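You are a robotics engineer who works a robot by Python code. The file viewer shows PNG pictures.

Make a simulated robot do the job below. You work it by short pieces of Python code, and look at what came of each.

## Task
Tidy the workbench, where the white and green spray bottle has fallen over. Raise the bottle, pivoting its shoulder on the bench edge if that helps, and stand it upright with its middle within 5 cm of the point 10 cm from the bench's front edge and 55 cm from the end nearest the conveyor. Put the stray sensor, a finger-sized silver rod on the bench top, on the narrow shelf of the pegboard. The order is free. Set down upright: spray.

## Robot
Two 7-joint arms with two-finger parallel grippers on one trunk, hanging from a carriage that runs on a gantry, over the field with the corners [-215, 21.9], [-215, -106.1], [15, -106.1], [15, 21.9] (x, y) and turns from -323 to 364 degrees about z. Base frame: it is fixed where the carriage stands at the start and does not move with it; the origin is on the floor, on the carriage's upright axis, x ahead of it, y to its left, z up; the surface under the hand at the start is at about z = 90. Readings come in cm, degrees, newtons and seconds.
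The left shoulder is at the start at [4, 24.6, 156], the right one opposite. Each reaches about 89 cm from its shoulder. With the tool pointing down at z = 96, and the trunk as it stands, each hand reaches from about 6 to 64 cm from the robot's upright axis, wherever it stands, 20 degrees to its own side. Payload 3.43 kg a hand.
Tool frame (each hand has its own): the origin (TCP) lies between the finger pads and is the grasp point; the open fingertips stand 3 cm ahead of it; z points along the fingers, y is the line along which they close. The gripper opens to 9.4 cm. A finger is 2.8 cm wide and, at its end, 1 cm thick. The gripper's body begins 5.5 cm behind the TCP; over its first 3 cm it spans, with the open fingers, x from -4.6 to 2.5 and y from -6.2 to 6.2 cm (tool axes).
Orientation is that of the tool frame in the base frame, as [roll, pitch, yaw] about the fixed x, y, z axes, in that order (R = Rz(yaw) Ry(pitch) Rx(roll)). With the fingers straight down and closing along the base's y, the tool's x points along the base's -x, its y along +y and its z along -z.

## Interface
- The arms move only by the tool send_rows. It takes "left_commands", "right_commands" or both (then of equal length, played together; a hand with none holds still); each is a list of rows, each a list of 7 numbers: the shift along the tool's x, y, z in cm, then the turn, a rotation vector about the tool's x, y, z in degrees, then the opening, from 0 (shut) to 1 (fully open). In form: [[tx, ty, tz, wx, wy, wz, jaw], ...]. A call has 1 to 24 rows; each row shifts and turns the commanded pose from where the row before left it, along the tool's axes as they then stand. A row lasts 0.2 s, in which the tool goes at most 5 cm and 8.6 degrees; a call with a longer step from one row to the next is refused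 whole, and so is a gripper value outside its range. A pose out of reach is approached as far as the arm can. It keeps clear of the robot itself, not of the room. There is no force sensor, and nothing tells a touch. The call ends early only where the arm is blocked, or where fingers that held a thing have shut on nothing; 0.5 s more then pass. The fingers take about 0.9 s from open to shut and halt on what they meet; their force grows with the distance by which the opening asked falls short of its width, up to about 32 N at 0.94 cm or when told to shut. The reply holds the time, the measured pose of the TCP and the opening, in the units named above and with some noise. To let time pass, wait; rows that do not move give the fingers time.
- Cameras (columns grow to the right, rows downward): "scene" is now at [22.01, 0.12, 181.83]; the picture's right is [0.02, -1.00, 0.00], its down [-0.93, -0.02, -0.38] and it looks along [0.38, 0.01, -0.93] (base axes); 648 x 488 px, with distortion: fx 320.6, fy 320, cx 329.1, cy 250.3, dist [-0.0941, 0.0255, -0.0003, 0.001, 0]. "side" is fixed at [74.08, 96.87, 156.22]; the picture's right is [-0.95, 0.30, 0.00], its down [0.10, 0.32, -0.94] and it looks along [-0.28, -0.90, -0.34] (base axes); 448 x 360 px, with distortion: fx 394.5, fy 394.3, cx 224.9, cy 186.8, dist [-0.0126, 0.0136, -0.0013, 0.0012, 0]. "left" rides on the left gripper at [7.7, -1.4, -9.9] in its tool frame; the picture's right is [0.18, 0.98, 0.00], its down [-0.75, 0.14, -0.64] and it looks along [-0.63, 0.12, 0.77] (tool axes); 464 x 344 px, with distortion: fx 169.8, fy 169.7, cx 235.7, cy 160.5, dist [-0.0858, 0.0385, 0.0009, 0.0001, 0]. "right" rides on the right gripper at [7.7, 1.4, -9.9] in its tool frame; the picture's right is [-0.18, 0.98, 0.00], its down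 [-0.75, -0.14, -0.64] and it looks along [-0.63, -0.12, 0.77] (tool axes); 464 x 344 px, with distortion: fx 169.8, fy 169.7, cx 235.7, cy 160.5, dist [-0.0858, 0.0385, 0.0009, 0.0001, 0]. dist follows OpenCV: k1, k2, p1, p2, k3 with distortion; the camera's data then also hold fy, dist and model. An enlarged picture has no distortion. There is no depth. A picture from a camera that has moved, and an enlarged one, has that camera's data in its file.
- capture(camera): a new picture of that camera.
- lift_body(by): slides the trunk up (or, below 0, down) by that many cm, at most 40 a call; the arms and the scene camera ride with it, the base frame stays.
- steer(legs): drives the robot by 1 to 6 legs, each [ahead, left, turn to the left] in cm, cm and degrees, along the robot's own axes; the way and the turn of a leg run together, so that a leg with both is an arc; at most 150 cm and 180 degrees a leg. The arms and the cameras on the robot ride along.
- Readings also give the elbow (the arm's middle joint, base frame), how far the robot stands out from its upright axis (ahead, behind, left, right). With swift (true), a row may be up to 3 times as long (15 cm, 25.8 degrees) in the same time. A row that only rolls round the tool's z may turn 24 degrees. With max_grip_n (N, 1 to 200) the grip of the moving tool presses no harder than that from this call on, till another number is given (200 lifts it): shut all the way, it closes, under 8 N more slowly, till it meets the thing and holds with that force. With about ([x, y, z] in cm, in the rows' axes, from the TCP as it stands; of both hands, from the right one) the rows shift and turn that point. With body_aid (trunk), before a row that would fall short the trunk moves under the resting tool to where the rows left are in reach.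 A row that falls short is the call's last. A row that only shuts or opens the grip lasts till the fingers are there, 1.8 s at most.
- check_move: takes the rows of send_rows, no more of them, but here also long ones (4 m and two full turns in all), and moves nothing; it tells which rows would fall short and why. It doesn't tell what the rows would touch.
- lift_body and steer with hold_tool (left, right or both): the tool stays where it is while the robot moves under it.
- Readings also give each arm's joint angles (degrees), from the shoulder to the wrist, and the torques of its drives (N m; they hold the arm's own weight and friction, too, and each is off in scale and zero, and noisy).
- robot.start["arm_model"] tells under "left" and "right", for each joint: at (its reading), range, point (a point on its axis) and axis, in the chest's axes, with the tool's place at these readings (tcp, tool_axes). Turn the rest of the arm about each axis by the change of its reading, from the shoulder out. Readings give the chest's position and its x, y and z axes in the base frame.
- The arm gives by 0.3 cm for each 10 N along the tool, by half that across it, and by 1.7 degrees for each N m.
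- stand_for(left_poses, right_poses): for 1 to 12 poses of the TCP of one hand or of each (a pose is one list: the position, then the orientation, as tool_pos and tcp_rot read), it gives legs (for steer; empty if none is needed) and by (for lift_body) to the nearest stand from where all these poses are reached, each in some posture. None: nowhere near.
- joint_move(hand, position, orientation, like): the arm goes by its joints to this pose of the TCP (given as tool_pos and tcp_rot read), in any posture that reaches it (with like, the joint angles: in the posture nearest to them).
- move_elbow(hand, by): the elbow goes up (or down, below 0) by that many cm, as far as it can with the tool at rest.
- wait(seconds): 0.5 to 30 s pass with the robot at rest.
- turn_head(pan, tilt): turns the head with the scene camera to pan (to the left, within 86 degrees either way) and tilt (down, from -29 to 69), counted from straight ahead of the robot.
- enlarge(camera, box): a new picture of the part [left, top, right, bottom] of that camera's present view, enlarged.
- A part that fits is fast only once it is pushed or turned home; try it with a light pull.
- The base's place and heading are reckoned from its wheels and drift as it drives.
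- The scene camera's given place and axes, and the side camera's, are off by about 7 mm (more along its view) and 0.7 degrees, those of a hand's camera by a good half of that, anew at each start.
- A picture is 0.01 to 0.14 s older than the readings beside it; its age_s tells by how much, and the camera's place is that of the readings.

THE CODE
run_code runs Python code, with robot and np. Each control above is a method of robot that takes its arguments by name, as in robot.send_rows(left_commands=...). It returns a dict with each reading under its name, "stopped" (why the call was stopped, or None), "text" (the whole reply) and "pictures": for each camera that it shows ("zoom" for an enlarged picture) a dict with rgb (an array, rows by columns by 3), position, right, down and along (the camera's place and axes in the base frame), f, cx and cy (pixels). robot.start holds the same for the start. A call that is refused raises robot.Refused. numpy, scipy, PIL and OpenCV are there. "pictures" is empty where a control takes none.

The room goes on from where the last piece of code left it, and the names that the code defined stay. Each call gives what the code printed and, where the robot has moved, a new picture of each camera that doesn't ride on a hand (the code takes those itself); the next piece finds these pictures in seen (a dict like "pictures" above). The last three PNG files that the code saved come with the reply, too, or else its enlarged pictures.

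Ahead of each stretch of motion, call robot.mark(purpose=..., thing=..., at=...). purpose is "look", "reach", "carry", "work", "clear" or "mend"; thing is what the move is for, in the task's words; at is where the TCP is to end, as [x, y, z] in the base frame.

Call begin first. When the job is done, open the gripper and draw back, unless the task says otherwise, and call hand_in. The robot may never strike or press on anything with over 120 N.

Request:
begin()

```text
The code runs in /workdir/runs/start0.
time: 0.0
left_tool_pos: [36.65, 32.92, 139.41]
left_tcp_rot: [180.0, 0.0, 180.0]
left_grip_width: 9.43
left_joint angles: [-24.3, 126.0, 28.8, 130.6, -67.3, 23.8, 152.0]
left_joint torques: [9.6, 9.93, 8.38, -3.94, -0.04, -0.16, -0.14]
left_elbow: [15.36, 51.0, 174.26]
right_tool_pos: [38.66, -6.22, 143.71]
right_tcp_rot: [179.9, 0.0, -179.9]
right_grip_width: 9.41
right_joint angles: [135.7, 18.9, -114.9, 118.1, -61.8, 33.9, -171.8]
right_joint torques: [15.36, 0.24, 6.06, -4.46, -0.01, -0.06, 0.12]
right_elbow: [28.01, -32.83, 178.56]
trunk travel left (down, up): [-71.3, 6.8]
robot x, y, heading: [-0.06, 0.13, -0.1]
stands out: [43.4, 9.4, 59.4, 40.0]
chest position: [-0.08, -0.04, 156.09]
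chest axes: [[1.0, 0.0, 0.0], [0.0, 1.0, 0.0], [0.0, 0.0, 1.0]]
head pan, tilt: [1.1, 67.9]
at 0 s; pictures: scene, side
```

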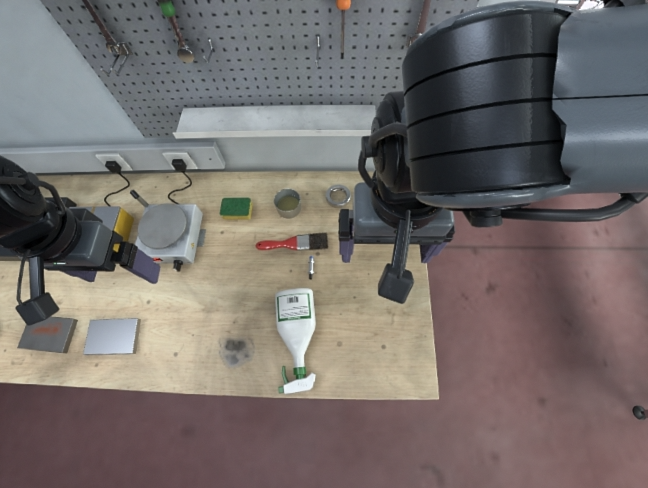

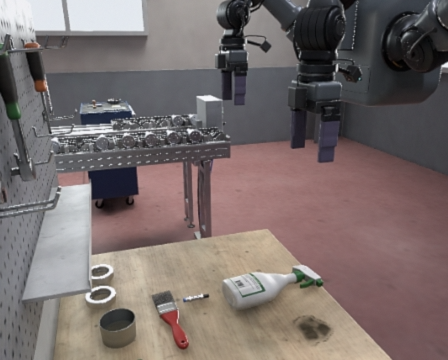

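```python
import json
s=robot.start
print(s.keys())
print(s['arm_model'])
for k,v in s['pictures'].items():
    print(k,{a:b for a,b in v.items() if a!='rgb'})
z1=robot.enlarge(camera='scene',box=[230,270,370,410])
z2=robot.enlarge(camera='side',box=[200,230,350,350])
z3=robot.enlarge(camera='scene',box=[270,230,350,300])
for z in (z1,z2,z3): print({a:b for a,b in z['pictures']['zoom'].items() if a!='rgb'}, z['pictures']['zoom']['rgb'].shape)
```

```text
dict_keys(['stopped', 'text', 'time', 'left_tool_pos', 'left_tcp_rot', 'left_grip_width', 'left_joint angles', 'left_joint torques', 'left_elbow', 'right_tool_pos', 'right_tcp_rot', 'right_grip_width', 'right_joint angles', 'right_joint torques', 'right_elbow', 'trunk travel left (down, up)', 'robot x, y, heading', 'stands out', 'chest position', 'chest axes', 'head pan, tilt', 'pictures', 'arm_model'])
{'left': {'at': [-24.28, 125.98, 28.78, 130.6, -67.33, 23.78, 151.96], 'range': [[-66.0, 170.0], [-23.0, 147.0], [-147.0, 147.0], [2.0, 144.0], [-84.0, 84.0], [-115.0, 115.0], [-172.0, 172.0]], 'point': [[4.0, 17.32, 0.0], [4.0, 24.62, 0.0], [6.46, 32.84, 5.45], [15.18, 51.15, 18.13], [33.87, 31.51, 9.41], [36.65, 32.99, 2.26], [36.65, 32.99, -3.24]], 'axis': [[0.0, -1.0, 0.0], [0.9115, 0.0, -0.4112], [-0.2416, -0.8092, -0.5356], [0.1473, 0.515, -0.8445], [-0.8076, -0.4302, -0.4032], [-0.4701, 0.8826, -0.0001], [-0.0001, 0.0001, 1.0]], 'slides': [False, False, False, False, False, False, False], 'tcp': [36.65, 32.99, -16.74], 'tool_axes': [[-1.0, 0.0, -0.0001], [0.0, 1.0, -0.0001], [0.0001, -0.0001, -1.0]]}, 'right': {'at': [135.68, 18.95, -114.89, 118.14, -61.82, 33.88, -171.85], 'range': [[-66.0, 170.0], [-23.0, 147.0], [-147.0, 147.0], [2.0, 144.0], [-84.0, 84.0], [-115.0, 115.0], [-172.0, 172.0]], 'point': [[4.0, -17.32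, 0.0], [4.0, -24.62, 0.0], [10.72, -27.92, 6.88], [27.97, -32.94, 22.67], [34.37, -6.82, 13.3], [38.69, -6.2, 6.81], [38.69, -6.2, 1.31]], 'axis': [[0.0, -1.0, 0.0], [0.7155, 0.0, -0.6987], [0.6608, -0.3247, 0.6767], [-0.5536, 0.398, 0.7315], [0.8218, 0.1183, 0.5574], [-0.1422, 0.9898, -0.0006], [0.0, -0.0006, -1.0]], 'slides': [False, False, False, False, False, False, False], 'tcp': [38.69, -6.21, -12.19], 'tool_axes': [[-1.0, -0.0003, 0.0], [-0.0003, 1.0, -0.0006], [0.0, -0.0006, -1.0]]}}
scene {'position': array([2.2010e+01, 1.2000e-01, 1.8183e+02]), 'right': array([ 0.0195, -0.9998,  0.    ]), 'down': array([-0.9264, -0.0181, -0.3762]), 'along': array([ 0.3762,  0.0073, -0.9265]), 'f': 320.6, 'cx': 329.1, 'cy': 250.3, 'fy': 320.0, 'dist': array([-0.0941,  0.0255, -0.0003,  0.001 ,  0.    ]), 'model': 'radial', 'age_s': 0.12}
right {'position': array([ 30.85,  -4.82, 153.72]), 'right': array([ 1.850e-01,  9.828e-01, -4.000e-04]), 'down': array([ 0.7525, -0.1413,  0.6433]), 'along': array([ 0.6321, -0.1192, -0.7656]), 'f': 169.8, 'cx': 235.7, 'cy': 160.5, 'fy': 169.7, 'dist': array([-0.0858,  0.0385,  0.0009,  0.0001,  0.    ]), 'model': 'radial', 'age_s': 0.126}
left {'position': array([ 29.12,  31.61, 149.24]), 'right': array([-1.849e-01,  9.828e-01, -6.000e-04]), 'down': array([0.7532, 0.1421, 0.6423]), 'along': array([ 0.6312,  0.1184, -0.7666]), 'f': 169.8, 'cx': 235.7, 'cy': 160.5, 'fy': 169.7, 'dist': array([-0.0858,  0.0385,  0.0009,  0.0001,  0.    ]), 'model': 'radial', 'age_s': 0.113}
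side {'position': array([ 74.08,  96.87, 156.22]), 'right': array([-0.9534,  0.3017,  0.    ]), 'down': array([ 0.1018,  0.3219, -0.9413]), 'along': array([-0.2839, -0.8974, -0.3376]), 'f': 394.5, 'cx': 224.9, 'cy': 186.8, 'fy': 394.3, 'dist': array([-0.0126,  0.0136, -0.0013,  0.0012,  0.    ]), 'model': 'radial', 'age_s': 0.126}
{'position': array([2.2010e+01, 1.2000e-01, 1.8183e+02]), 'right': array([ 0.0195, -0.9998,  0.    ]), 'down': array([-0.9264, -0.0181, -0.3762]), 'along': array([ 0.3762,  0.0073, -0.9265]), 'f': 1073.4, 'cx': 425.6, 'cy': -66.2, 'age_s': 0.12} (488, 648, 3)
{'position': array([ 74.08,  96.87, 156.22]), 'right': array([-0.9534,  0.3017,  0.    ]), 'down': array([ 0.1018,  0.3219, -0.9413]), 'along': array([-0.2839, -0.8974, -0.3376]), 'f': 1172.6, 'cx': 75.0, 'cy': -128.7, 'age_s': 0.126} (358, 448, 3)
{'position': array([2.2010e+01, 1.2000e-01, 1.8183e+02]), 'right': array([ 0.0195, -0.9998,  0.    ]), 'down': array([-0.9264, -0.0181, -0.3762]), 'along': array([ 0.3762,  0.0073, -0.9265]), 'f': 2217.0, 'cx': 457.2, 'cy': 141.4, 'age_s': 0.12} (488, 648, 3)
at 0 s; pictures: 002_zoom.png, 003_zoom.png, 004_zoom.png
```

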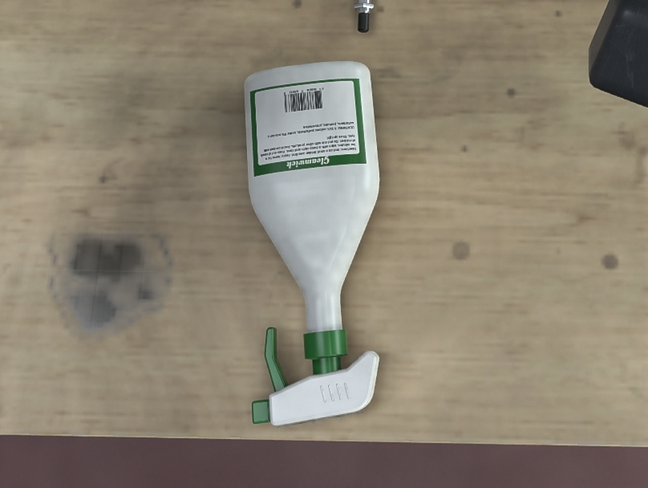

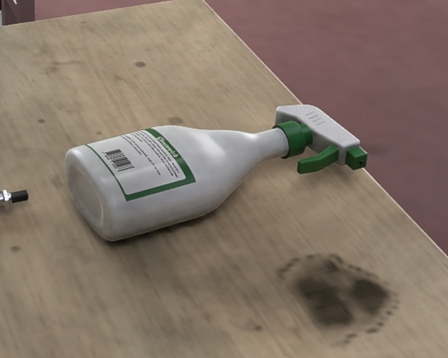

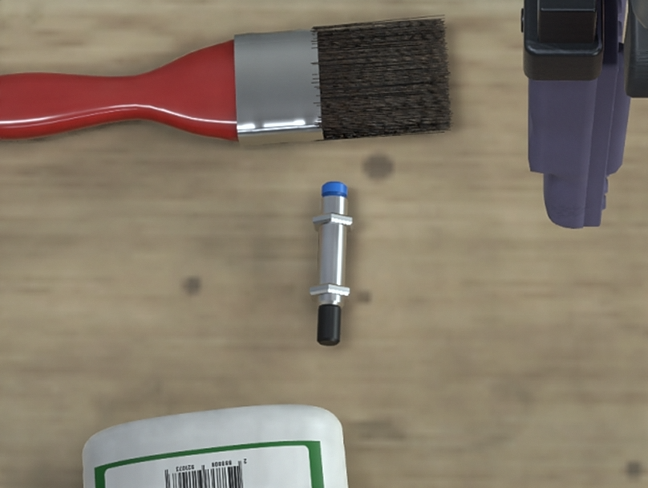

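```python
import cv2
from PIL import Image
from scipy.spatial.transform import Rotation as Rot
def ray(c,u,v):
    K=np.array([[c['f'],0,c['cx']],[0,c.get('fy',c['f']),c['cy']],[0,0,1]])
    d=np.array(c.get('dist',np.zeros(5)),float)
    p=cv2.undistortPointsIter(np.array([[[u,v]]],float),K,d,None,None,(cv2.TERM_CRITERIA_COUNT|cv2.TERM_CRITERIA_EPS,100,1e-10))[0,0]
    r=p[0]*np.array(c['right'])+p[1]*np.array(c['down'])+np.array(c['along'])
    return np.array(c['position']),r/np.linalg.norm(r)
def onz(c,u,v,z):
    o,r=ray(c,u,v); return o+r*(z-o[2])/r[2]
def tri(*obs):
    A=np.zeros((3,3));b=np.zeros(3);rs=[]
    for c,u,v in obs:
        o,r=ray(c,u,v);M=np.eye(3)-np.outer(r,r);A+=M;b+=M@o;rs.append((o,M))
    p=np.linalg.solve(A,b)
    return p.round(2),[round(float(np.linalg.norm(M@(p-o))),2) for o,M in rs]
def proj(c,p):
    q=np.array(p,float)-c['position'];q=np.array([q@c['right'],q@c['down'],q@c['along']])
    K=np.array([[c['f'],0,c['cx']],[0,c.get('fy',c['f']),c['cy']],[0,0,1]])
    return cv2.projectPoints(q[None],np.zeros(3),np.zeros(3),K,np.array(c.get('dist',np.zeros(5)),float))[0][0,0].round(1)
def save(c,name,sc=2):
    im=Image.fromarray(c['rgb']); im.resize((int(im.width*sc),int(im.height*sc)),Image.LANCZOS).save(name)
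np.set_printoptions(suppress=True,precision=2)
P0=s['pictures']
save(P0['right'],'r.png');save(P0['left'],'l.png');save(P0['scene'],'s.png')
Z1,Z2,Z3=[z['pictures']['zoom'] for z in (z1,z2,z3)]
print('corner',tri((P0['scene'],439,399.5),(P0['side'],267.5,229)))
print('nozzle',tri((Z1,253,412),(Z2,363,159)))
print('trigger tip',tri((Z1,271,328),(Z2,299,167)))
print('sensor end',tri((Z1,363,32),(Z2,28,195)))
for uv in [(439,399.5),(0,382),(200,393),(428,264)]: print(onz(P0['scene'],*uv,90))
for uv in [(267.5,229),(388,359),(91,254)]: print(onz(P0['side'],*uv,90))
```

```text
corner (array([ 16.85, -29.43,  89.52]), [0.04, 0.04])
nozzle (array([18.73, 13.23, 92.34]), [0.05, 0.05])
trigger tip (array([24.88, 12.28, 92.07]), [0.08, 0.08])
sensor end (array([49.87,  6.16, 90.1 ]), [0.16, 0.16])
[ 16.85 -29.26  90.  ]
[16.72 94.23 90.  ]
[17.04 34.84 90.  ]
[ 55.35 -29.53  90.  ]
[ 17.29 -28.55  90.  ]
[18.11 41.16 90.  ]
[ 81.81 -28.63  90.  ]
at 0 s; pictures: r.png, l.png, s.png
```

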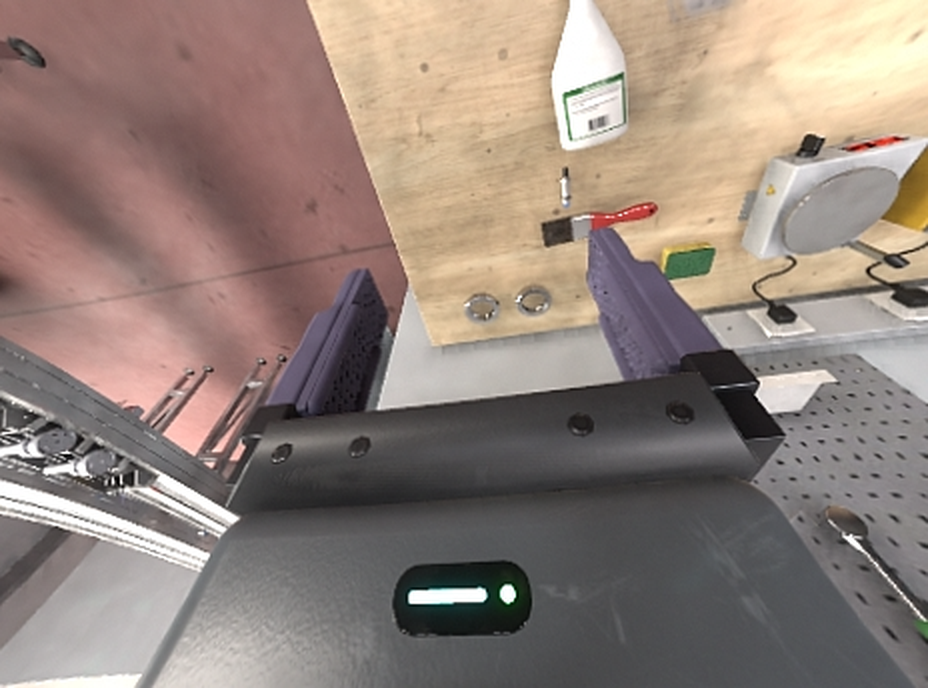

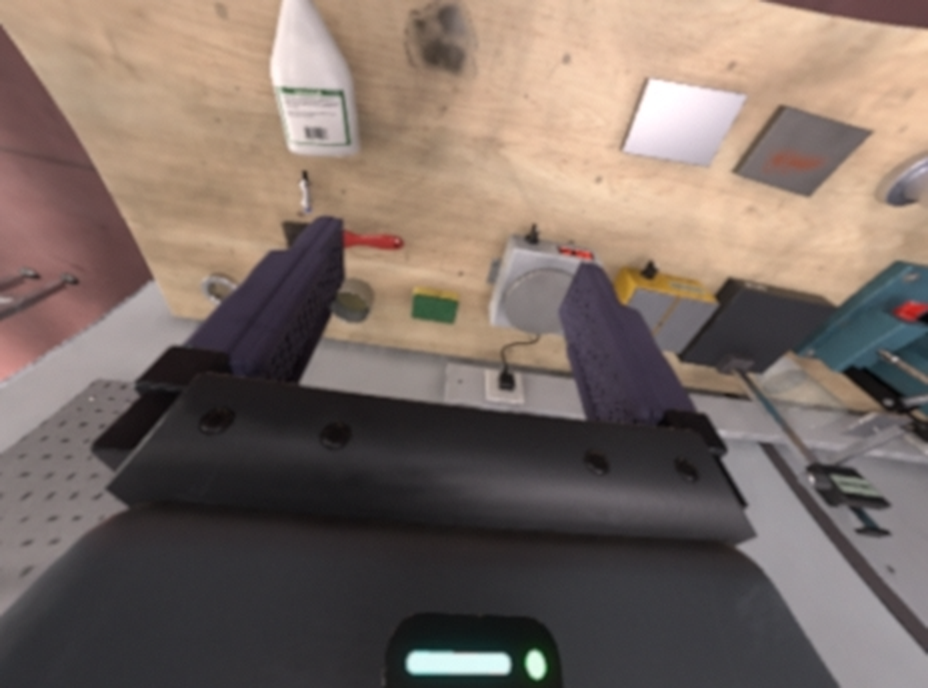

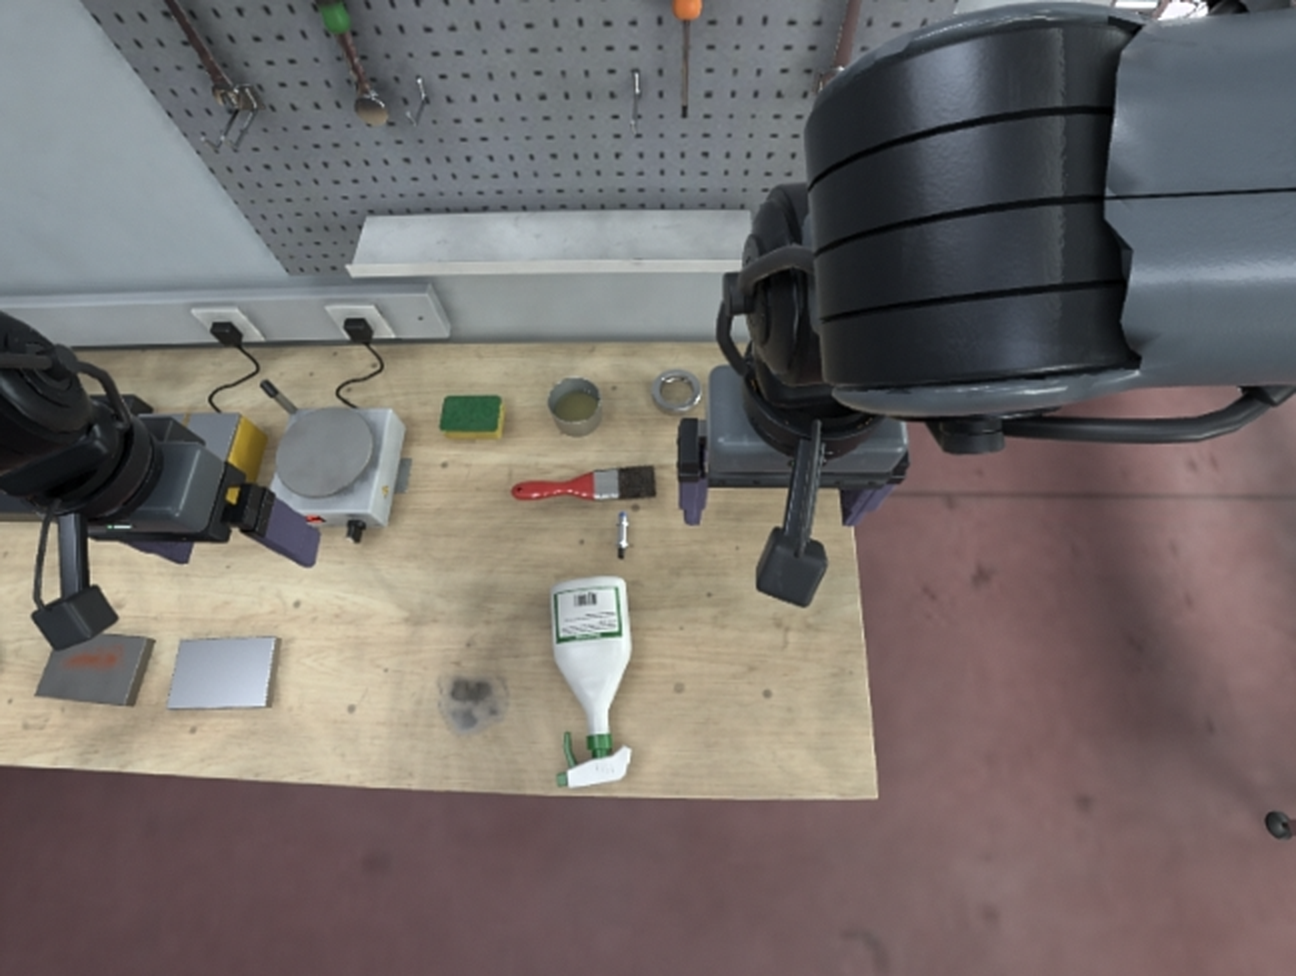

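```python
def zoom(cam,box): return robot.enlarge(camera=cam,box=box)['pictures']['zoom']
Z4=zoom('right',[240,0,360,120])
Z5=zoom('left',[100,0,220,120])
Z6=zoom('side',[140,270,240,350])
print(onz(P0['scene'],236,350,90))
```

```text
[28.73 26.22 90.  ]
at 0 s; pictures: 005_zoom.png, 006_zoom.png, 007_zoom.png
```

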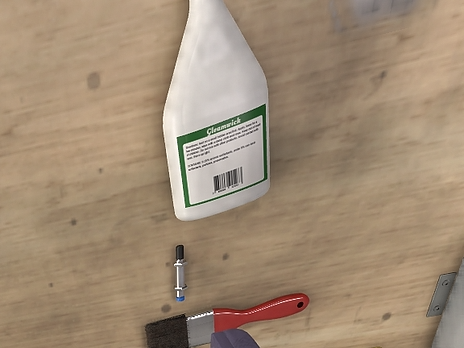

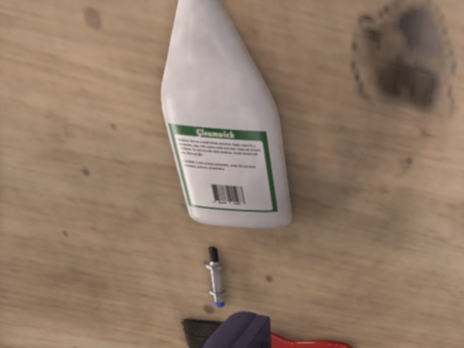

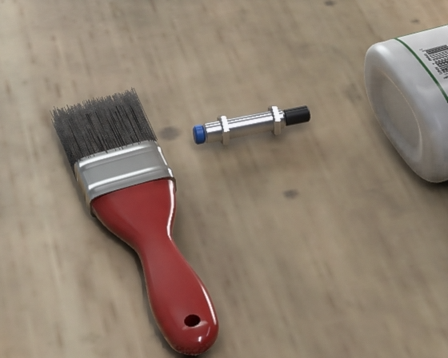

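```python
Z7=zoom('side',[0,165,170,310])
Z8=zoom('scene',[160,40,300,150])
Z9=zoom('side',[0,20,250,230])
```

```text
at 0 s; pictures: 008_zoom.png, 009_zoom.png, 010_zoom.png
```

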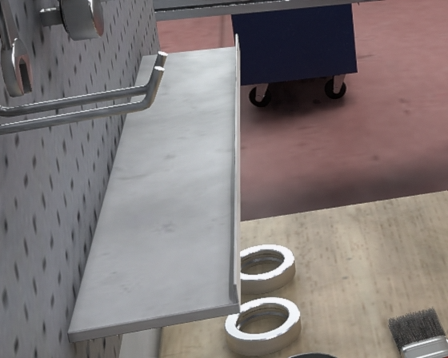

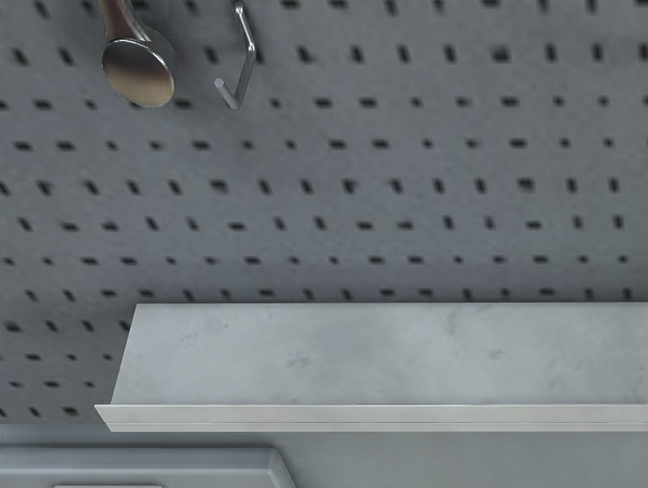

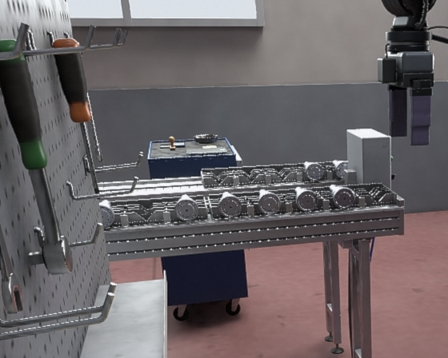

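```python
print('sensor black',tri((Z3,329,342),(Z4,180,246),(Z5,212.5,248),(Z6,309,113)))
print('sensor blue',tri((Z3,335,184),(Z4,180.5,301),(Z5,219.5,306),(Z6,197,134)))
print('sensor black hand',tri((Z4,180,246),(Z5,212.5,248)))
print('sensor blue hand',tri((Z4,180.5,301),(Z5,219.5,306)))
print('spot',tri((Z3,192,286),(Z4,225,256),(Z5,269,279),(Z6,291,194)),tri((Z4,225,256),(Z5,269,279)))
print('spot2',tri((Z1,461,250),(Z4,94,81),(Z5,92,18),(Z2,140,64)),tri((Z4,94,81),(Z5,92,18)))
print('barcode',tri((Z1,303,101),(Z4,228,179),(Z5,228,193),(Z2,117,160)),tri((Z4,228,179),(Z5,228,193)))
print('name',tri((Z1,308,163),(Z4,224,126),(Z5,215,134)),tri((Z4,224,126),(Z5,215,134)))
print('collar',tri((Z1,325,343),(Z2,291,139)))
print('shelf back left',tri((Z8,136,304),(Z7,69,333)))
print('shelf lip top left',tri((Z8,95,405),(Z7,239,287)))
print('shelf bottom front left',tri((Z8,111,431),(Z7,239,312)))
print('shelf lip top left w/ right cam',tri((Z8,95,405),(Z7,239,287),(P0['right'],826/2,370/2)))
print('hook', tri((Z8,219,83),(Z9,99,225)))
for n,uv in dict(bl=(246,77),br=(368,62),shl=(250,195),shr=(380,188),nl=(305,310),nr=(341,308),cl=(304,345),cr=(346,342),ct=(326,358),cb=(324,331),htl=(272,426),htr=(362,411),hb=(377,352),hbl=(270,394)).items():
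    print(n,onz(Z1,*uv,92.8))
Z10=zoom('side',[212,262,272,314]);Z11=zoom('side',[275,255,335,300]);Z12=zoom('scene',[270,340,330,400])
```

```text
sensor black (array([50.13,  7.22, 91.16]), [1.25, 1.3, 0.16, 0.27])
sensor blue (array([57.29,  7.24, 91.24]), [1.22, 1.31, 0.2, 0.27])
sensor black hand (array([49.67,  7.97, 93.22]), [0.38, 0.38])
sensor blue hand (array([56.58,  7.95, 93.38]), [0.41, 0.41])
spot (array([52.89, 13.29, 90.19]), [1.21, 1.18, 0.07, 0.29]) (array([52.39, 13.83, 92.16]), [0.28, 0.28])
spot2 (array([32.4 , -1.47, 95.3 ]), [1.98, 0.82, 2.7, 3.73]) (array([31.87, -0.44, 92.16]), [0.56, 0.56])
barcode (array([42.67, 11.43, 96.02]), [1.15, 1.18, 0.21, 0.39]) (array([42.45, 12.04, 97.63]), [0.39, 0.39])
name (array([37.54, 10.77, 96.66]), [1.24, 1.1, 0.27]) (array([37.71, 11.4 , 97.58]), [0.39, 0.39])
collar (array([23.72,  8.03, 92.36]), [0.08, 0.08])
shelf back left (array([ 87.74,  40.38, 120.03]), [0.46, 0.46])
shelf lip top left (array([ 77.88,  40.3 , 121.41]), [0.28, 0.28])
shelf bottom front left (array([ 77.93,  40.21, 119.4 ]), [0.47, 0.47])
shelf lip top left w/ right cam (array([ 77.62,  40.54, 121.32]), [0.18, 0.6, 0.67])
hook (array([ 82.23,  26.91, 139.02]), [0.46, 0.46])
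bl [44.74 15.81 92.8 ]
br [46.25  5.51 92.8 ]
shl [34.92 14.68 92.8 ]
shr [35.68  4.11 92.8 ]
nl [26.16  9.65 92.8 ]
nr [26.36  6.84 92.8 ]
cl [23.6   9.57 92.8 ]
cr [23.88  6.33 92.8 ]
ct [22.7   7.81 92.8 ]
cb [24.65  8.08 92.8 ]
htl [17.85 11.63 92.8 ]
htr [19.01  4.88 92.8 ]
hb [23.2  3.9 92.8]
hbl [20.06 11.94 92.8 ]
at 0 s; pictures: 011_zoom.png, 012_zoom.png, 013_zoom.png
```

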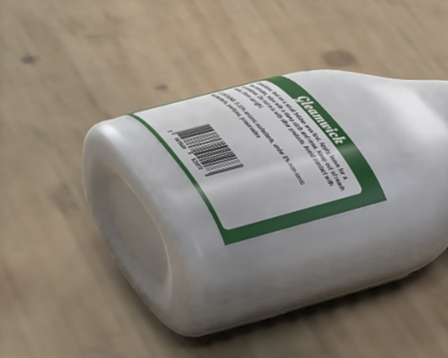

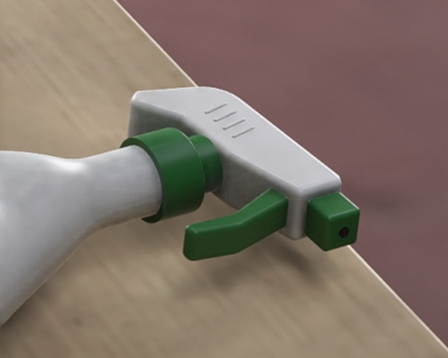

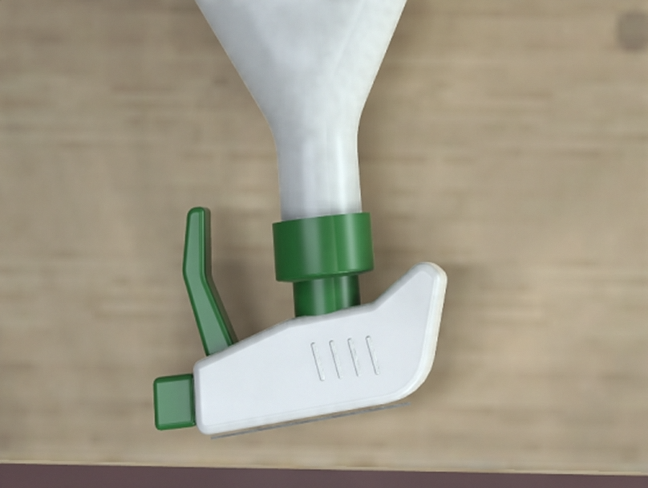

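```python
zb=92.8
cb=onz(Z12,321,218,zb); base=(onz(Z1,246,77,zb)+onz(Z1,368,62,zb))/2
sh=(onz(Z1,250,195,zb)+onz(Z1,380,188,zb))/2
print(cb,base,sh,np.degrees(np.arctan2(*(base-cb)[[1,0]])),np.degrees(np.arctan2(*(sh-cb)[[1,0]])))
ax=(base-cb)/np.linalg.norm(base-cb); lat=np.cross([0,0,1],ax)
for n,uv in dict(n1=(281,218),n2=(361,211),n3=(278,170),n4=(358,165),n5=(274,135),n6=(360,125),n7=(262,108),n8=(368,95),trig=(209,208),trig2=(212,275),ct1=(276,280),ct2=(372,268),tail=(430,263),top=(320,422),noz=(155,405)).items():
    p=onz(Z12,*uv,zb)-cb; print(n,round(p@ax,2),round(p@lat,2))
R0=np.diag([-1.,1,-1])
def Rz(a): return Rot.from_euler('z',a,degrees=True).as_matrix()
def Ry(a): return Rot.from_euler('y',a,degrees=True).as_matrix()
def Rx(a): return Rot.from_euler('x',a,degrees=True).as_matrix()
def ori(yaw,tilt): return Rz(yaw)@Ry(-tilt)@R0
def pose(r,h): return np.array(r[h+'_tool_pos'],float),Rot.from_euler('xyz',r[h+'_tcp_rot'],degrees=True).as_matrix()
def torows(start,poses):
    p,R=start[:2];rows=[]
    for q,Q,j in poses:
        rows.append([*map(float,R.T@(np.array(q)-p)),*map(float,Rot.from_matrix(R.T@Q).as_rotvec(degrees=True)),float(j)]);p,R=np.array(q,float),Q
    return rows
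L0=pose(s,'left');Rr0=pose(s,'right')
neck=cb+1.6*ax
for tilt in (0,15,30):
  for y2 in (7,45,90):
    G=ori(7,tilt);g=neck-1.0*G[:,2]
    E=ori(y2,tilt-90);e=np.array([27,25.7,109.5])-1.0*E[:,2]
    ps=[(g-10*G[:,2],G,.5),(g,G,.5),(g+[2,0,10],ori(7,tilt-30),.5),(g+[6,3,17],ori(7+(y2-7)*.3,tilt-60),.5),(e+[0,0,3],E,.5),(e,E,.5),(e-10*E[:,2],E,.5)]
    r=robot.check_move(left_commands=torows(L0,ps));print(tilt,y2,r['text'])
```

```text
[24.61  8.05 92.8 ] [45.5  10.66 92.8 ] [35.3   9.39 92.8 ] 7.1339634110988985 7.17187944028479
n1 0.14 1.34
n2 0.08 -1.36
n3 1.68 1.35
n4 1.56 -1.37
n5 2.82 1.41
n6 2.84 -1.53
n7 3.75 1.77
n8 3.79 -1.88
trig 0.71 3.74
trig2 -1.4 3.75
ct1 -1.79 1.63
ct2 -1.75 -1.59
tail -1.8 -3.54
top -6.26 0.47
noz -5.19 5.83
0 7 left hand would fall short: row 1, 2, 3, 4, 5, 6, 7 (row 1: joint 1, 7 at its end (1 is at the shoulder); short by 28.3 cm and 5.0 degrees; no clear posture reaches the last pose from here; it does with the tool turned by [3.0, -21.0, -21.0] degrees about the base axes; with body_aid the robot looks for a place from which the rows are in reach)
0 45 left hand would fall short: row 1, 2, 3, 4, 5, 6, 7 (row 1: joint 1, 7 at its end (1 is at the shoulder); short by 28.3 cm and 5.0 degrees; another posture of the arm reaches the last pose; with body_aid the robot looks for a place from which the rows are in reach)
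0 90 left hand would fall short: row 1, 2, 3, 4, 5, 6, 7 (row 1: joint 1, 7 at its end (1 is at the shoulder); short by 28.3 cm and 5.0 degrees; another posture of the arm reaches the last pose; with body_aid the robot looks for a place from which the rows are in reach)
15 7 left hand would fall short: row 1, 2, 3, 4, 5, 6, 7 (row 1: joint 1, 7 at its end (1 is at the shoulder); short by 31.7 cm and 12.0 degrees; no clear posture reaches the last pose from here; it does with the tool turned by [-4.0, 0.0, 14.0] degrees about the base axes; with body_aid the robot looks for a place from which the rows are in reach)
15 45 left hand would fall short: row 1, 2, 3, 4, 5, 6, 7 (row 1: joint 1, 7 at its end (1 is at the shoulder); short by 31.7 cm and 12.0 degrees; another posture of the arm reaches the last pose; with body_aid the robot looks for a place from which the rows are in reach)
15 90 left hand would fall short: row 1, 2, 3, 4, 5, 6, 7 (row 1: joint 1, 7 at its end (1 is at the shoulder); short by 31.7 cm and 12.0 degrees; another posture of the arm reaches the last pose; with body_aid the robot looks for a place from which the rows are in reach)
30 7 left hand would fall short: row 1, 2, 3, 4, 5, 6, 7 (row 1: joint 1, 4, 7 at its end (1 is at the shoulder); short by 35.3 cm and 23.0 degrees; the last pose is in reach with the trunk moved by -35.0 cm; with body_aid the robot looks for a place from which the rows are in reach)
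30 45 left hand would fall short: row 1, 2, 3, 4, 5, 6, 7 (row 1: joint 1, 4, 7 at its end (1 is at the shoulder); short by 35.3 cm and 23.0 degrees; another posture of the arm reaches the last pose; with body_aid the robot looks for a place from which the rows are in reach)
30 90 left hand would fall short: row 1, 2, 3, 4, 5, 6, 7 (row 1: joint 1, 4, 7 at its end (1 is at the shoulder); short by 35.3 cm and 23.0 degrees; another posture of the arm reaches the last pose; with body_aid the robot looks for a place from which the rows are in reach)
at 0 s; pictures: scene, side
```

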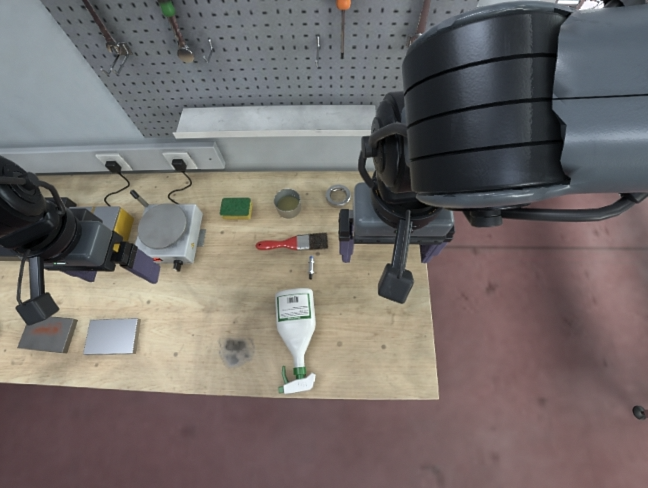

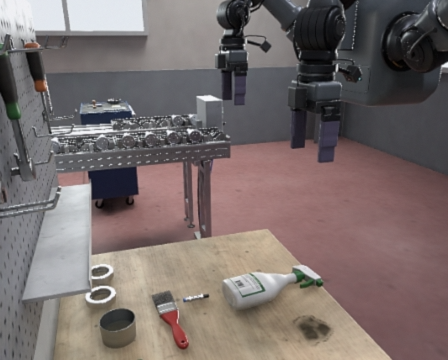

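```python
from scipy.optimize import least_squares
AM=s['arm_model']
for h in AM:
    for k in ('at','range','point','axis','tcp','tool_axes'): AM[h][k]=np.array(AM[h][k],float)
    AM[h]['axis']/=np.linalg.norm(AM[h]['axis'],axis=1)[:,None]
def rod(a,t):
    K=np.array([[0,-a[2],a[1]],[a[2],0,-a[0]],[-a[1],a[0],0]]);return np.eye(3)+np.sin(t)*K+(1-np.cos(t))*K@K
CH=np.array([0,0,156.05])
def fk(h,q,ch=None):
    ch=CH if ch is None else ch
    m=AM[h];R=np.eye(3);t=np.array(ch,float);pts=[];axs=[]
    for i in range(7):
        pts.append(R@m['point'][i]+t);axs.append(R@m['axis'][i])
        Q=rod(m['axis'][i],np.radians(q[i]-m['at'][i]));t=t+R@(m['point'][i]-Q@m['point'][i]);R=R@Q
    return R@m['tcp']+t,R@m['tool_axes'].T,np.array(pts),np.array(axs)
def ik(h,p,R,q0,ch=None,it=60,center=0.0):
    m=AM[h];q=np.array(q0,float);lo,hi=m['range'].T
    for k in range(it):
        a,A,pts,axs=fk(h,q,ch)
        e=np.r_[(p-a)/30,Rot.from_matrix(R@A.T).as_rotvec()]
        if np.linalg.norm(e)<1e-4 and (k>2 or center==0): break
        J=np.vstack([np.cross(axs,a-pts).T/30,axs.T])
        n=np.linalg.norm(e); ee=e*min(1,.3/max(n,1e-9))
        w=np.ones(7)
        for _ in range(3):
            Jw=J*w;Ji=Jw.T@np.linalg.inv(Jw@Jw.T+1e-4*np.eye(6));dq=Ji@ee
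            if center and k<2:
                x=(q-(lo+hi)/2)/((hi-lo)/2);dq+=(np.eye(7)-Ji@Jw)@(-center*x**5*w)
            qn=q+np.degrees(dq);bad=((qn<lo)|(qn>hi))&(w>0)
            if not bad.any():break
            w[bad]=0
        q=np.clip(qn,lo,hi)
    return q,np.linalg.norm(e)
def margin(h,q): lo,hi=AM[h]['range'].T;return np.minimum(q-lo,hi-q).min()
rng=np.random.default_rng(0)
def sols(h,p,R,ch=None,n=40):
    lo,hi=AM[h]['range'].T;o=[]
    for i in range(n):
        q,e=ik(h,p,R,rng.uniform(lo,hi),ch)
        if e<1e-3:o.append(q)
    return o
G=ori(7,20);g=neck-G[:,2]
for h in ('left','right'):
    print(h)
    for q in sorted(sols(h,g,G),key=lambda q:q[2]): print(q.round(0),fk(h,q)[2][3].round(0),round(margin(h,q)))
print(fk('left',np.zeros(7))[:3]);print(fk('right',np.zeros(7))[:3])
for tilt in (0,15,30):
  for y2 in (7,-45,-90):
    G=ori(7,tilt);g=neck-1.0*G[:,2]
    E=ori(y2,tilt-90);e=np.array([27,25.7,109.5])-1.0*E[:,2]
    ps=[(g-10*G[:,2],G,.5),(g,G,.5),(g+[2,0,10],ori(7,tilt-30),.5),(g+[6,3,17],ori(7+(y2-7)*.3,tilt-60),.5),(e+[0,0,3],E,.5),(e,E,.5),(e-10*E[:,2],E,.5)]
    r=robot.check_move(right_commands=torows(Rr0,ps));print(tilt,y2,r['text'])
print(r.keys())
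```

```text
left
[  49.   19. -121.   97.  -39.  -63.  162.] [ 28.  33. 133.] 10
[  43.   24. -113.   98.  -33.  -66.  149.] [ 25.  36. 132.] 23
[  43.   24. -113.   98.  -33.  -66.  148.] [ 25.  36. 132.] 24
[  36.   28. -105.   98.  -24.  -68.  132.] [ 22.  38. 130.] 40
[ 14.  31. -87.  99.  11. -70.  84.] [ 12.  39. 126.] 45
[  7.  29. -79.  99.  23. -68.  66.] [  8.  39. 125.] 45
[  3.  28. -76.  98.  28. -67.  58.] [  6.  38. 125.] 46
[-30.  -9. -27.  97.  41. -44. -12.] [-10.  18. 126.] 14
[-34. -20. -17.  97.  36. -39. -25.] [-11.  12. 128.] 3
[-34. -21. -16.  97.  36. -39. -25.] [-11.  12. 128.] 2
right
[  61.  -22. -143.   77.  -48.  -38. -171.] [ 30. -10. 139.] 1
[  61.  -21. -142.   77.  -49.  -38. -172.] [ 30. -10. 139.] 0
[  47.   -6. -119.   77.  -48.  -55.  160.] [ 28. -19. 132.] 12
[  47.   -5. -119.   77.  -48.  -56.  159.] [ 27. -19. 132.] 13
[  44.   -3. -115.   77.  -46.  -58.  153.] [ 27. -20. 131.] 19
[  42.   -2. -112.   78.  -45.  -60.  149.] [ 26. -21. 130.] 21
[  32.    5. -101.   80.  -30.  -68.  123.] [ 22. -24. 127.] 28
[ 21.   8. -92.  82.  -2. -71.  87.] [ 16. -26. 124.] 31
[ 14.   7. -87.  81.  17. -70.  64.] [ 12. -26. 123.] 30
[ 13.   7. -86.  81.  18. -70.  63.] [ 12. -26. 123.] 30
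[ 11.   7. -85.  81.  23. -70.  56.] [ 11. -26. 123.] 30
[  9.   6. -83.  80.  28. -69.  49.] [ 10. -25. 122.] 29
[  0.   1. -73.  78.  42. -63.  26.] [  5. -22. 122.] 24
[ -6.  -4. -65.  77.  48. -57.  12.] [  2. -20. 122.] 19
[-12.  -9. -56.  77.  50. -50.   0.] [ -1. -17. 123.] 14
[-13.  -9. -55.  77.  50. -50.  -1.] [ -1. -17. 123.] 14
[-16. -13. -50.  77.  50. -46.  -8.] [ -3. -15. 124.] 10
[-17. -14. -48.  77.  50. -44.  -9.] [ -3. -14. 124.] 9
[-20. -18. -43.  77.  49. -40. -16.] [ -5. -12. 126.] 5
[-22. -20. -40.  77.  49. -38. -19.] [ -5. -11. 126.] 3
[-22. -21. -39.  77.  48. -37. -20.] [ -5. -11. 126.] 2
(array([ 3.99, 24.63, 67.05]), array([[-1., -0., -0.],
       [-0.,  1.,  0.],
       [ 0.,  0., -1.]]), array([[  4.  ,  17.32, 156.05],
       [  4.  ,  24.62, 156.05],
       [  4.  ,  24.63, 145.89],
       [  7.12,  24.63, 122.17],
       [  3.99,  24.63,  93.86],
       [  3.99,  24.63,  86.05],
       [  3.99,  24.62,  80.55]]))
(array([  3.99, -24.63,  67.04]), array([[-1.,  0.,  0.],
       [ 0.,  1., -0.],
       [-0., -0., -1.]]), array([[  4.  , -17.32, 156.05],
       [  4.  , -24.62, 156.05],
       [  4.  , -24.62, 145.88],
       [  7.12, -24.62, 122.17],
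       [  3.99, -24.62,  93.86],
       [  3.99, -24.62,  86.04],
       [  3.99, -24.63,  80.54]]))
0 7 right hand would fall short: row 4, 5, 6, 7 (row 4: joint 2, 3, 7 at its end (1 is at the shoulder); short by 8.4 cm and 29.0 degrees; no clear posture reaches the last pose from here; with body_aid the robot looks for a place from which the rows are in reach)
0 -45 every row is in reach
0 -90 every row is in reach
15 7 right hand would fall short: row 4, 5, 6, 7 (row 4: joint 2, 7 at its end (1 is at the shoulder); short by 4.3 cm and 16.0 degrees; no clear posture reaches the last pose from here; with body_aid the robot looks for a place from which the rows are in reach)
15 -45 every row is in reach
15 -90 every row is in reach
30 7 right hand would fall short: row 4, 5, 6, 7 (row 4: joint 2, 7 at its end (1 is at the shoulder); short by 0.8 cm and 3.0 degrees; no clear posture reaches the last pose from here; with body_aid the robot looks for a place from which the rows are in reach)
30 -45 every row is in reach
30 -90 every row is in reach
dict_keys(['stopped', 'text', 'every row is in reach', 'pictures'])
at 0 s; pictures: scene, side
```

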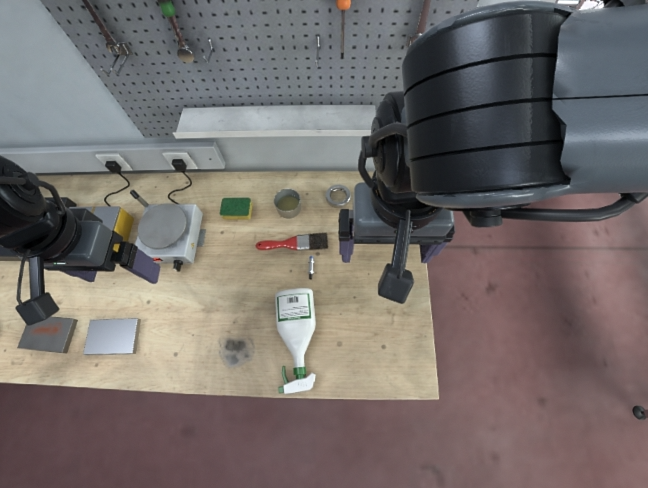

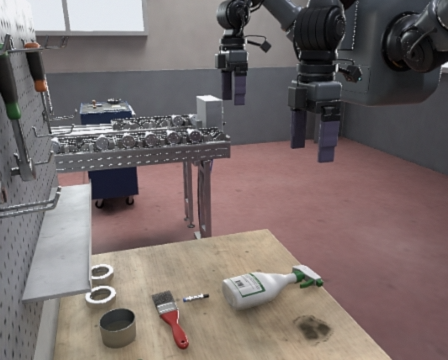

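```python
Za=zoom('side',[280,95,350,170]);Zb=zoom('scene',[100,230,170,290]);Zc=zoom('scene',[325,205,385,270])
for z in (Za,Zb): print(z['f'],proj(z,L0[0]+[0,4.7,0]),proj(z,L0[0]+[0,-4.7,0]),proj(z,L0[0]+[0,4.7,-3]),proj(z,L0[0]+[0,-4.7,-3]))
print(Zc['f'],proj(Zc,Rr0[0]+[0,4.7,0]),proj(Zc,Rr0[0]+[0,5.7,0]),proj(Zc,Rr0[0]+[0,4.7,-3]))
```

```text
1884.6 [276.8 246.9] [155.9 194.4] [269.9 325.1] [151.3 265. ]
2477.9 [-160.7  258.7] [353.5 268.2] [-41.9 311.6] [442.5 320.7]
2388.8 [242.9 279.2] [185.4 278.2] [235.8 343.8]
at 0 s; pictures: 034_zoom.png, 035_zoom.png, 036_zoom.png
```

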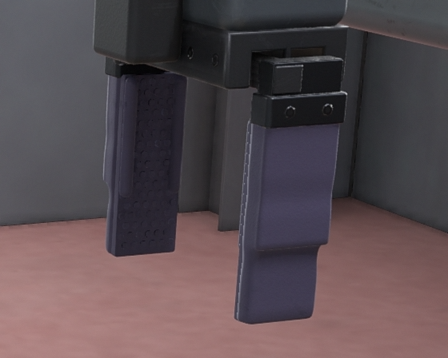

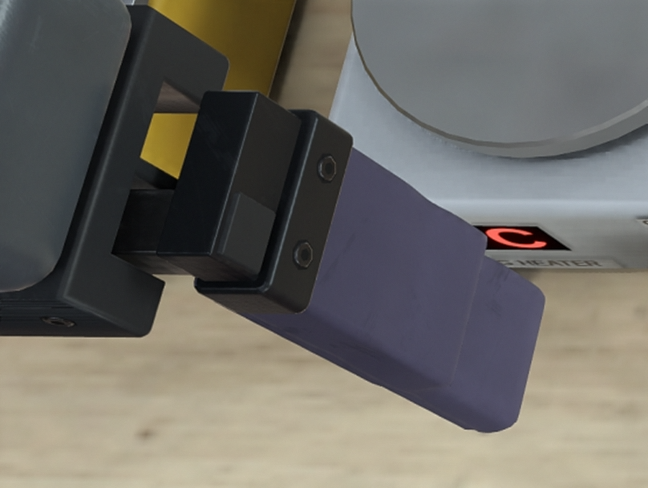

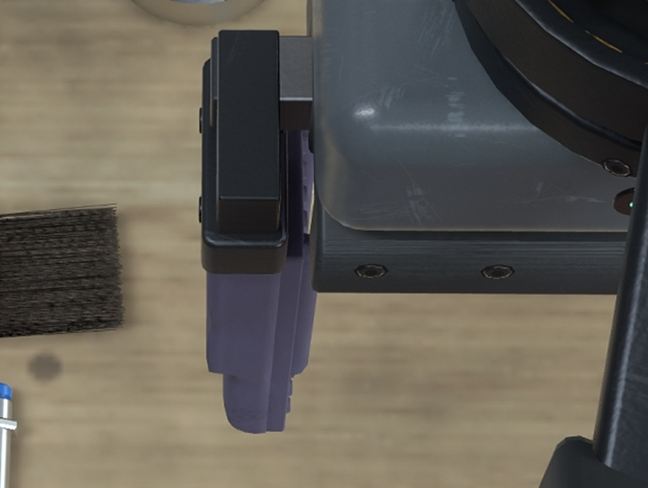

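```python
Zd=zoom('right',[145,120,215,180]);Ze=zoom('right',[275,100,345,160])
from PIL import ImageDraw
def overlay(c,pts,name,sc=2):
    im=Image.fromarray(c['rgb']); im=im.resize((im.width*sc,im.height*sc),Image.LANCZOS);d=ImageDraw.Draw(im)
    for p in pts:
        u,v=(proj(c,p)+.5)*sc;d.ellipse([u-2,v-2,u+2,v+2],fill=(255,0,0))
    im.save(name)
tips=[Rr0[0]+Rr0[1]@np.array([x,y,z]) for x in(-1.4,1.4) for y in (-4.7,4.7,-5.7,5.7) for z in (3,0)]
overlay(Zd,tips,'a.png');overlay(Ze,tips,'b.png')
print(Rr0[1].T@(Zd['position']-Rr0[0]))
```

```text
[  7.81   1.43 -10.01]
at 0 s; pictures: a.png, b.png
```

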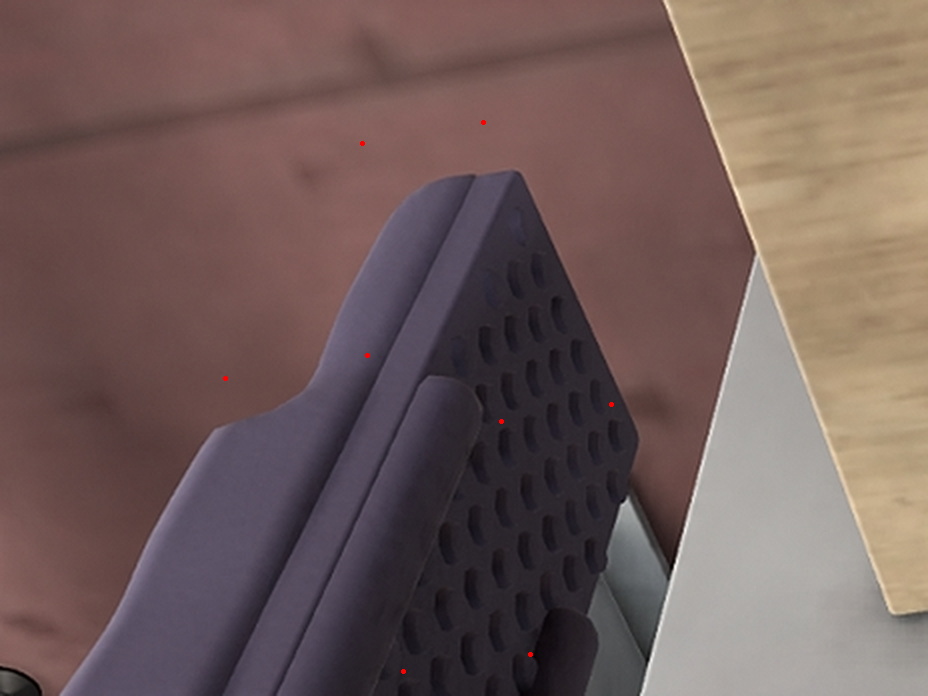

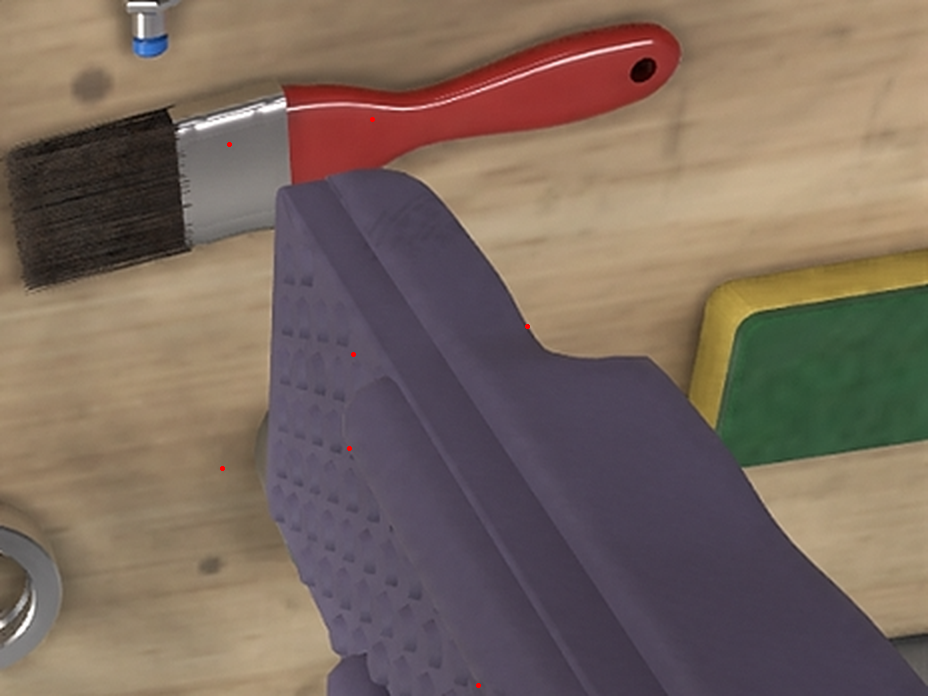

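```python
def corr(c,d):
    A=np.array([c['right'],c['down'],c['along']]).T
    B=A@Rot.from_rotvec(d[3:],degrees=True).as_matrix()
    o=dict(c);o['position']=c['position']+A@d[:3];o['right'],o['down'],o['along']=B.T;return o
cams=['scene','side','right','left']
pri={'scene':[.5,.5,.8,.5,.5,.5],'side':[.5,.5,.8,.5,.5,.5],'right':[.3,.3,.4,.35,.35,.35],'left':[.3,.3,.4,.35,.35,.35]}
OBS={
'black':[('scene',Z3,329,342),('right',Z4,180,246),('left',Z5,212.5,248),('side',Z6,309,113)],
'blue':[('scene',Z3,335,184),('right',Z4,180.5,301),('left',Z5,219.5,306),('side',Z6,197,134)],
'Tspot':[('scene',Z3,192,286),('right',Z4,225,256),('left',Z5,269,279),('side',Z6,291,194)],
'Tspot2':[('scene',Z1,461,250),('right',Z4,94,81),('left',Z5,92,18)],
'Tspot3':[('scene',Z1,610,261),('side',Z2,140,64),('right',P0['right'],424/2-.25,67.5/2-.25)],
'Tspot4':[('scene',Z3,378,166),('side',Z6,170,133),('right',Ze,46,43)],
'barcode':[('scene',Z1,303,101),('right',Z4,228,179),('left',Z5,228,193),('side',Z2,117,160)],
'hole':[('right',Ze,321,35),('side',Z6,192,320)],
'Tcorner':[('scene',P0['scene'],438.7,399.3),('side',P0['side'],267.5,229)],
'collar':[('scene',Z1,325,343),('side',Z2,291,139)],
'trig':[('scene',Z1,271,328),('side',Z2,299,167)],
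'shb':[('scene',Z8,136,304),('side',Z7,69,333)],
'shl':[('scene',Z8,95,405),('side',Z7,239,287)],
'shf':[('scene',Z8,111,431),('side',Z7,239,312)]}
def T(P,v): return P[0]+P[1]@np.array(v,float)
def camtool(c): # tool pose implied by the hand camera's own data
    return (c['position']-Rr0[1]@np.array([7.7,1.4,-9.9]),Rr0[1])
KN=[('right',Zd,259,84,T(camtool(Zd),[1.35,-4.7,3])),('right',Zd,320,218,T(camtool(Zd),[-1.35,-4.7,3])),
('right',Ze,138,93,T(camtool(Ze),[1.35,4.7,3])),('right',Ze,134,250,T(camtool(Ze),[-1.35,4.7,3])),
('side',Za,145,254,T(L0,[0,-4.7,3])),('side',Za,277,322,T(L0,[0,5.6,3])),
('scene',Zb,531,361,T(L0,[0,-5.6,3])),('scene',Zc,283,431,T(Rr0,[1.35,4.7,3]))]
def BA():
    names=list(OBS)
    x0=np.r_[np.zeros(24),90,np.concatenate([tri(*[o[1:] for o in OBS[n]])[0] for n in names])]
    def res(x):
        D={c:x[6*i:6*i+6] for i,c in enumerate(cams)};r=[D[c]/pri[c] for c in cams]+[[(x[24]-90)/.4]]
        for i,n in enumerate(names):
            p=x[25+3*i:28+3*i]
            if n[0]=='T': r.append([(p[2]-x[24])/.02])
            for k,c,u,v in OBS[n]:
                o,d=ray(corr(c,D[k]),u,v);e=p-o;r.append((e-d*(e@d))/(.06+.0012*np.linalg.norm(e)))
        for k,c,u,v,p in KN:
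            o,d=ray(corr(c,D[k]),u,v);e=p-o;r.append((e-d*(e@d))/(.06 if k=='right' else .15))
        return np.concatenate(r)
    o=least_squares(res,x0,diff_step=None);x=o.x
    D={c:x[6*i:6*i+6] for i,c in enumerate(cams)}
    print('cost',o.cost,'zt',x[24],D)
    PT={n:x[25+3*i:28+3*i] for i,n in enumerate(names)};print(PT)
    return D,x[24],PT
D,zt,PT=BA()
S1=corr(Z1,D['scene']);S12=corr(Z12,D['scene']);S0=corr(P0['scene'],D['scene'])
zb=PT['collar'][2]
cb=onz(S12,321,218,zb); base=(onz(S1,246,77,zb)+onz(S1,368,62,zb))/2
ax=(base-cb)/np.linalg.norm(base-cb); lat=np.cross([0,0,1],ax);psi=np.degrees(np.arctan2(ax[1],ax[0]))
print(cb,base,psi)
for uv in [(439,399.5),(0,382),(200,393),(428,264)]: print(onz(S0,*uv,zt))
```

```text
cost 10.188393659092256 zt 90.01300337262826 {'scene': array([-0.29, -0.23,  0.54,  0.22, -0.76,  0.51]), 'side': array([ 0.11,  0.04,  0.2 , -0.22,  0.11,  0.2 ]), 'right': array([-0.16, -0.31,  0.  ,  0.11, -0.48, -0.05]), 'left': array([ 0.11, -0.02,  0.47, -0.09,  0.38, -0.02])}
{'black': array([50.3 ,  7.79, 90.91]), 'blue': array([57.45,  7.78, 91.  ]), 'Tspot': array([53.05, 13.85, 90.01]), 'Tspot2': array([31.92, -0.86, 90.01]), 'Tspot3': array([ 31.23, -13.07,  90.01]), 'Tspot4': array([58.68,  5.97, 90.01]), 'barcode': array([42.83, 12.  , 95.74]), 'hole': array([61.  , 23.79, 91.28]), 'Tcorner': array([ 17.58, -27.14,  90.01]), 'collar': array([24.43,  9.66, 92.88]), 'trig': array([25.57, 13.88, 92.65]), 'shb': array([ 87.64,  41.18, 120.73]), 'shl': array([ 77.91,  41.19, 122.01]), 'shf': array([ 77.99,  41.12, 120.07])}
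[25.35  9.7  92.88] [46.2  12.25 92.88] 6.985687272828057
[ 17.54 -27.23  90.01]
[17.71 97.09 90.01]
[17.88 36.64 90.01]
[ 55.71 -27.66  90.01]
at 0 s; pictures: none, as the robot has not moved
```

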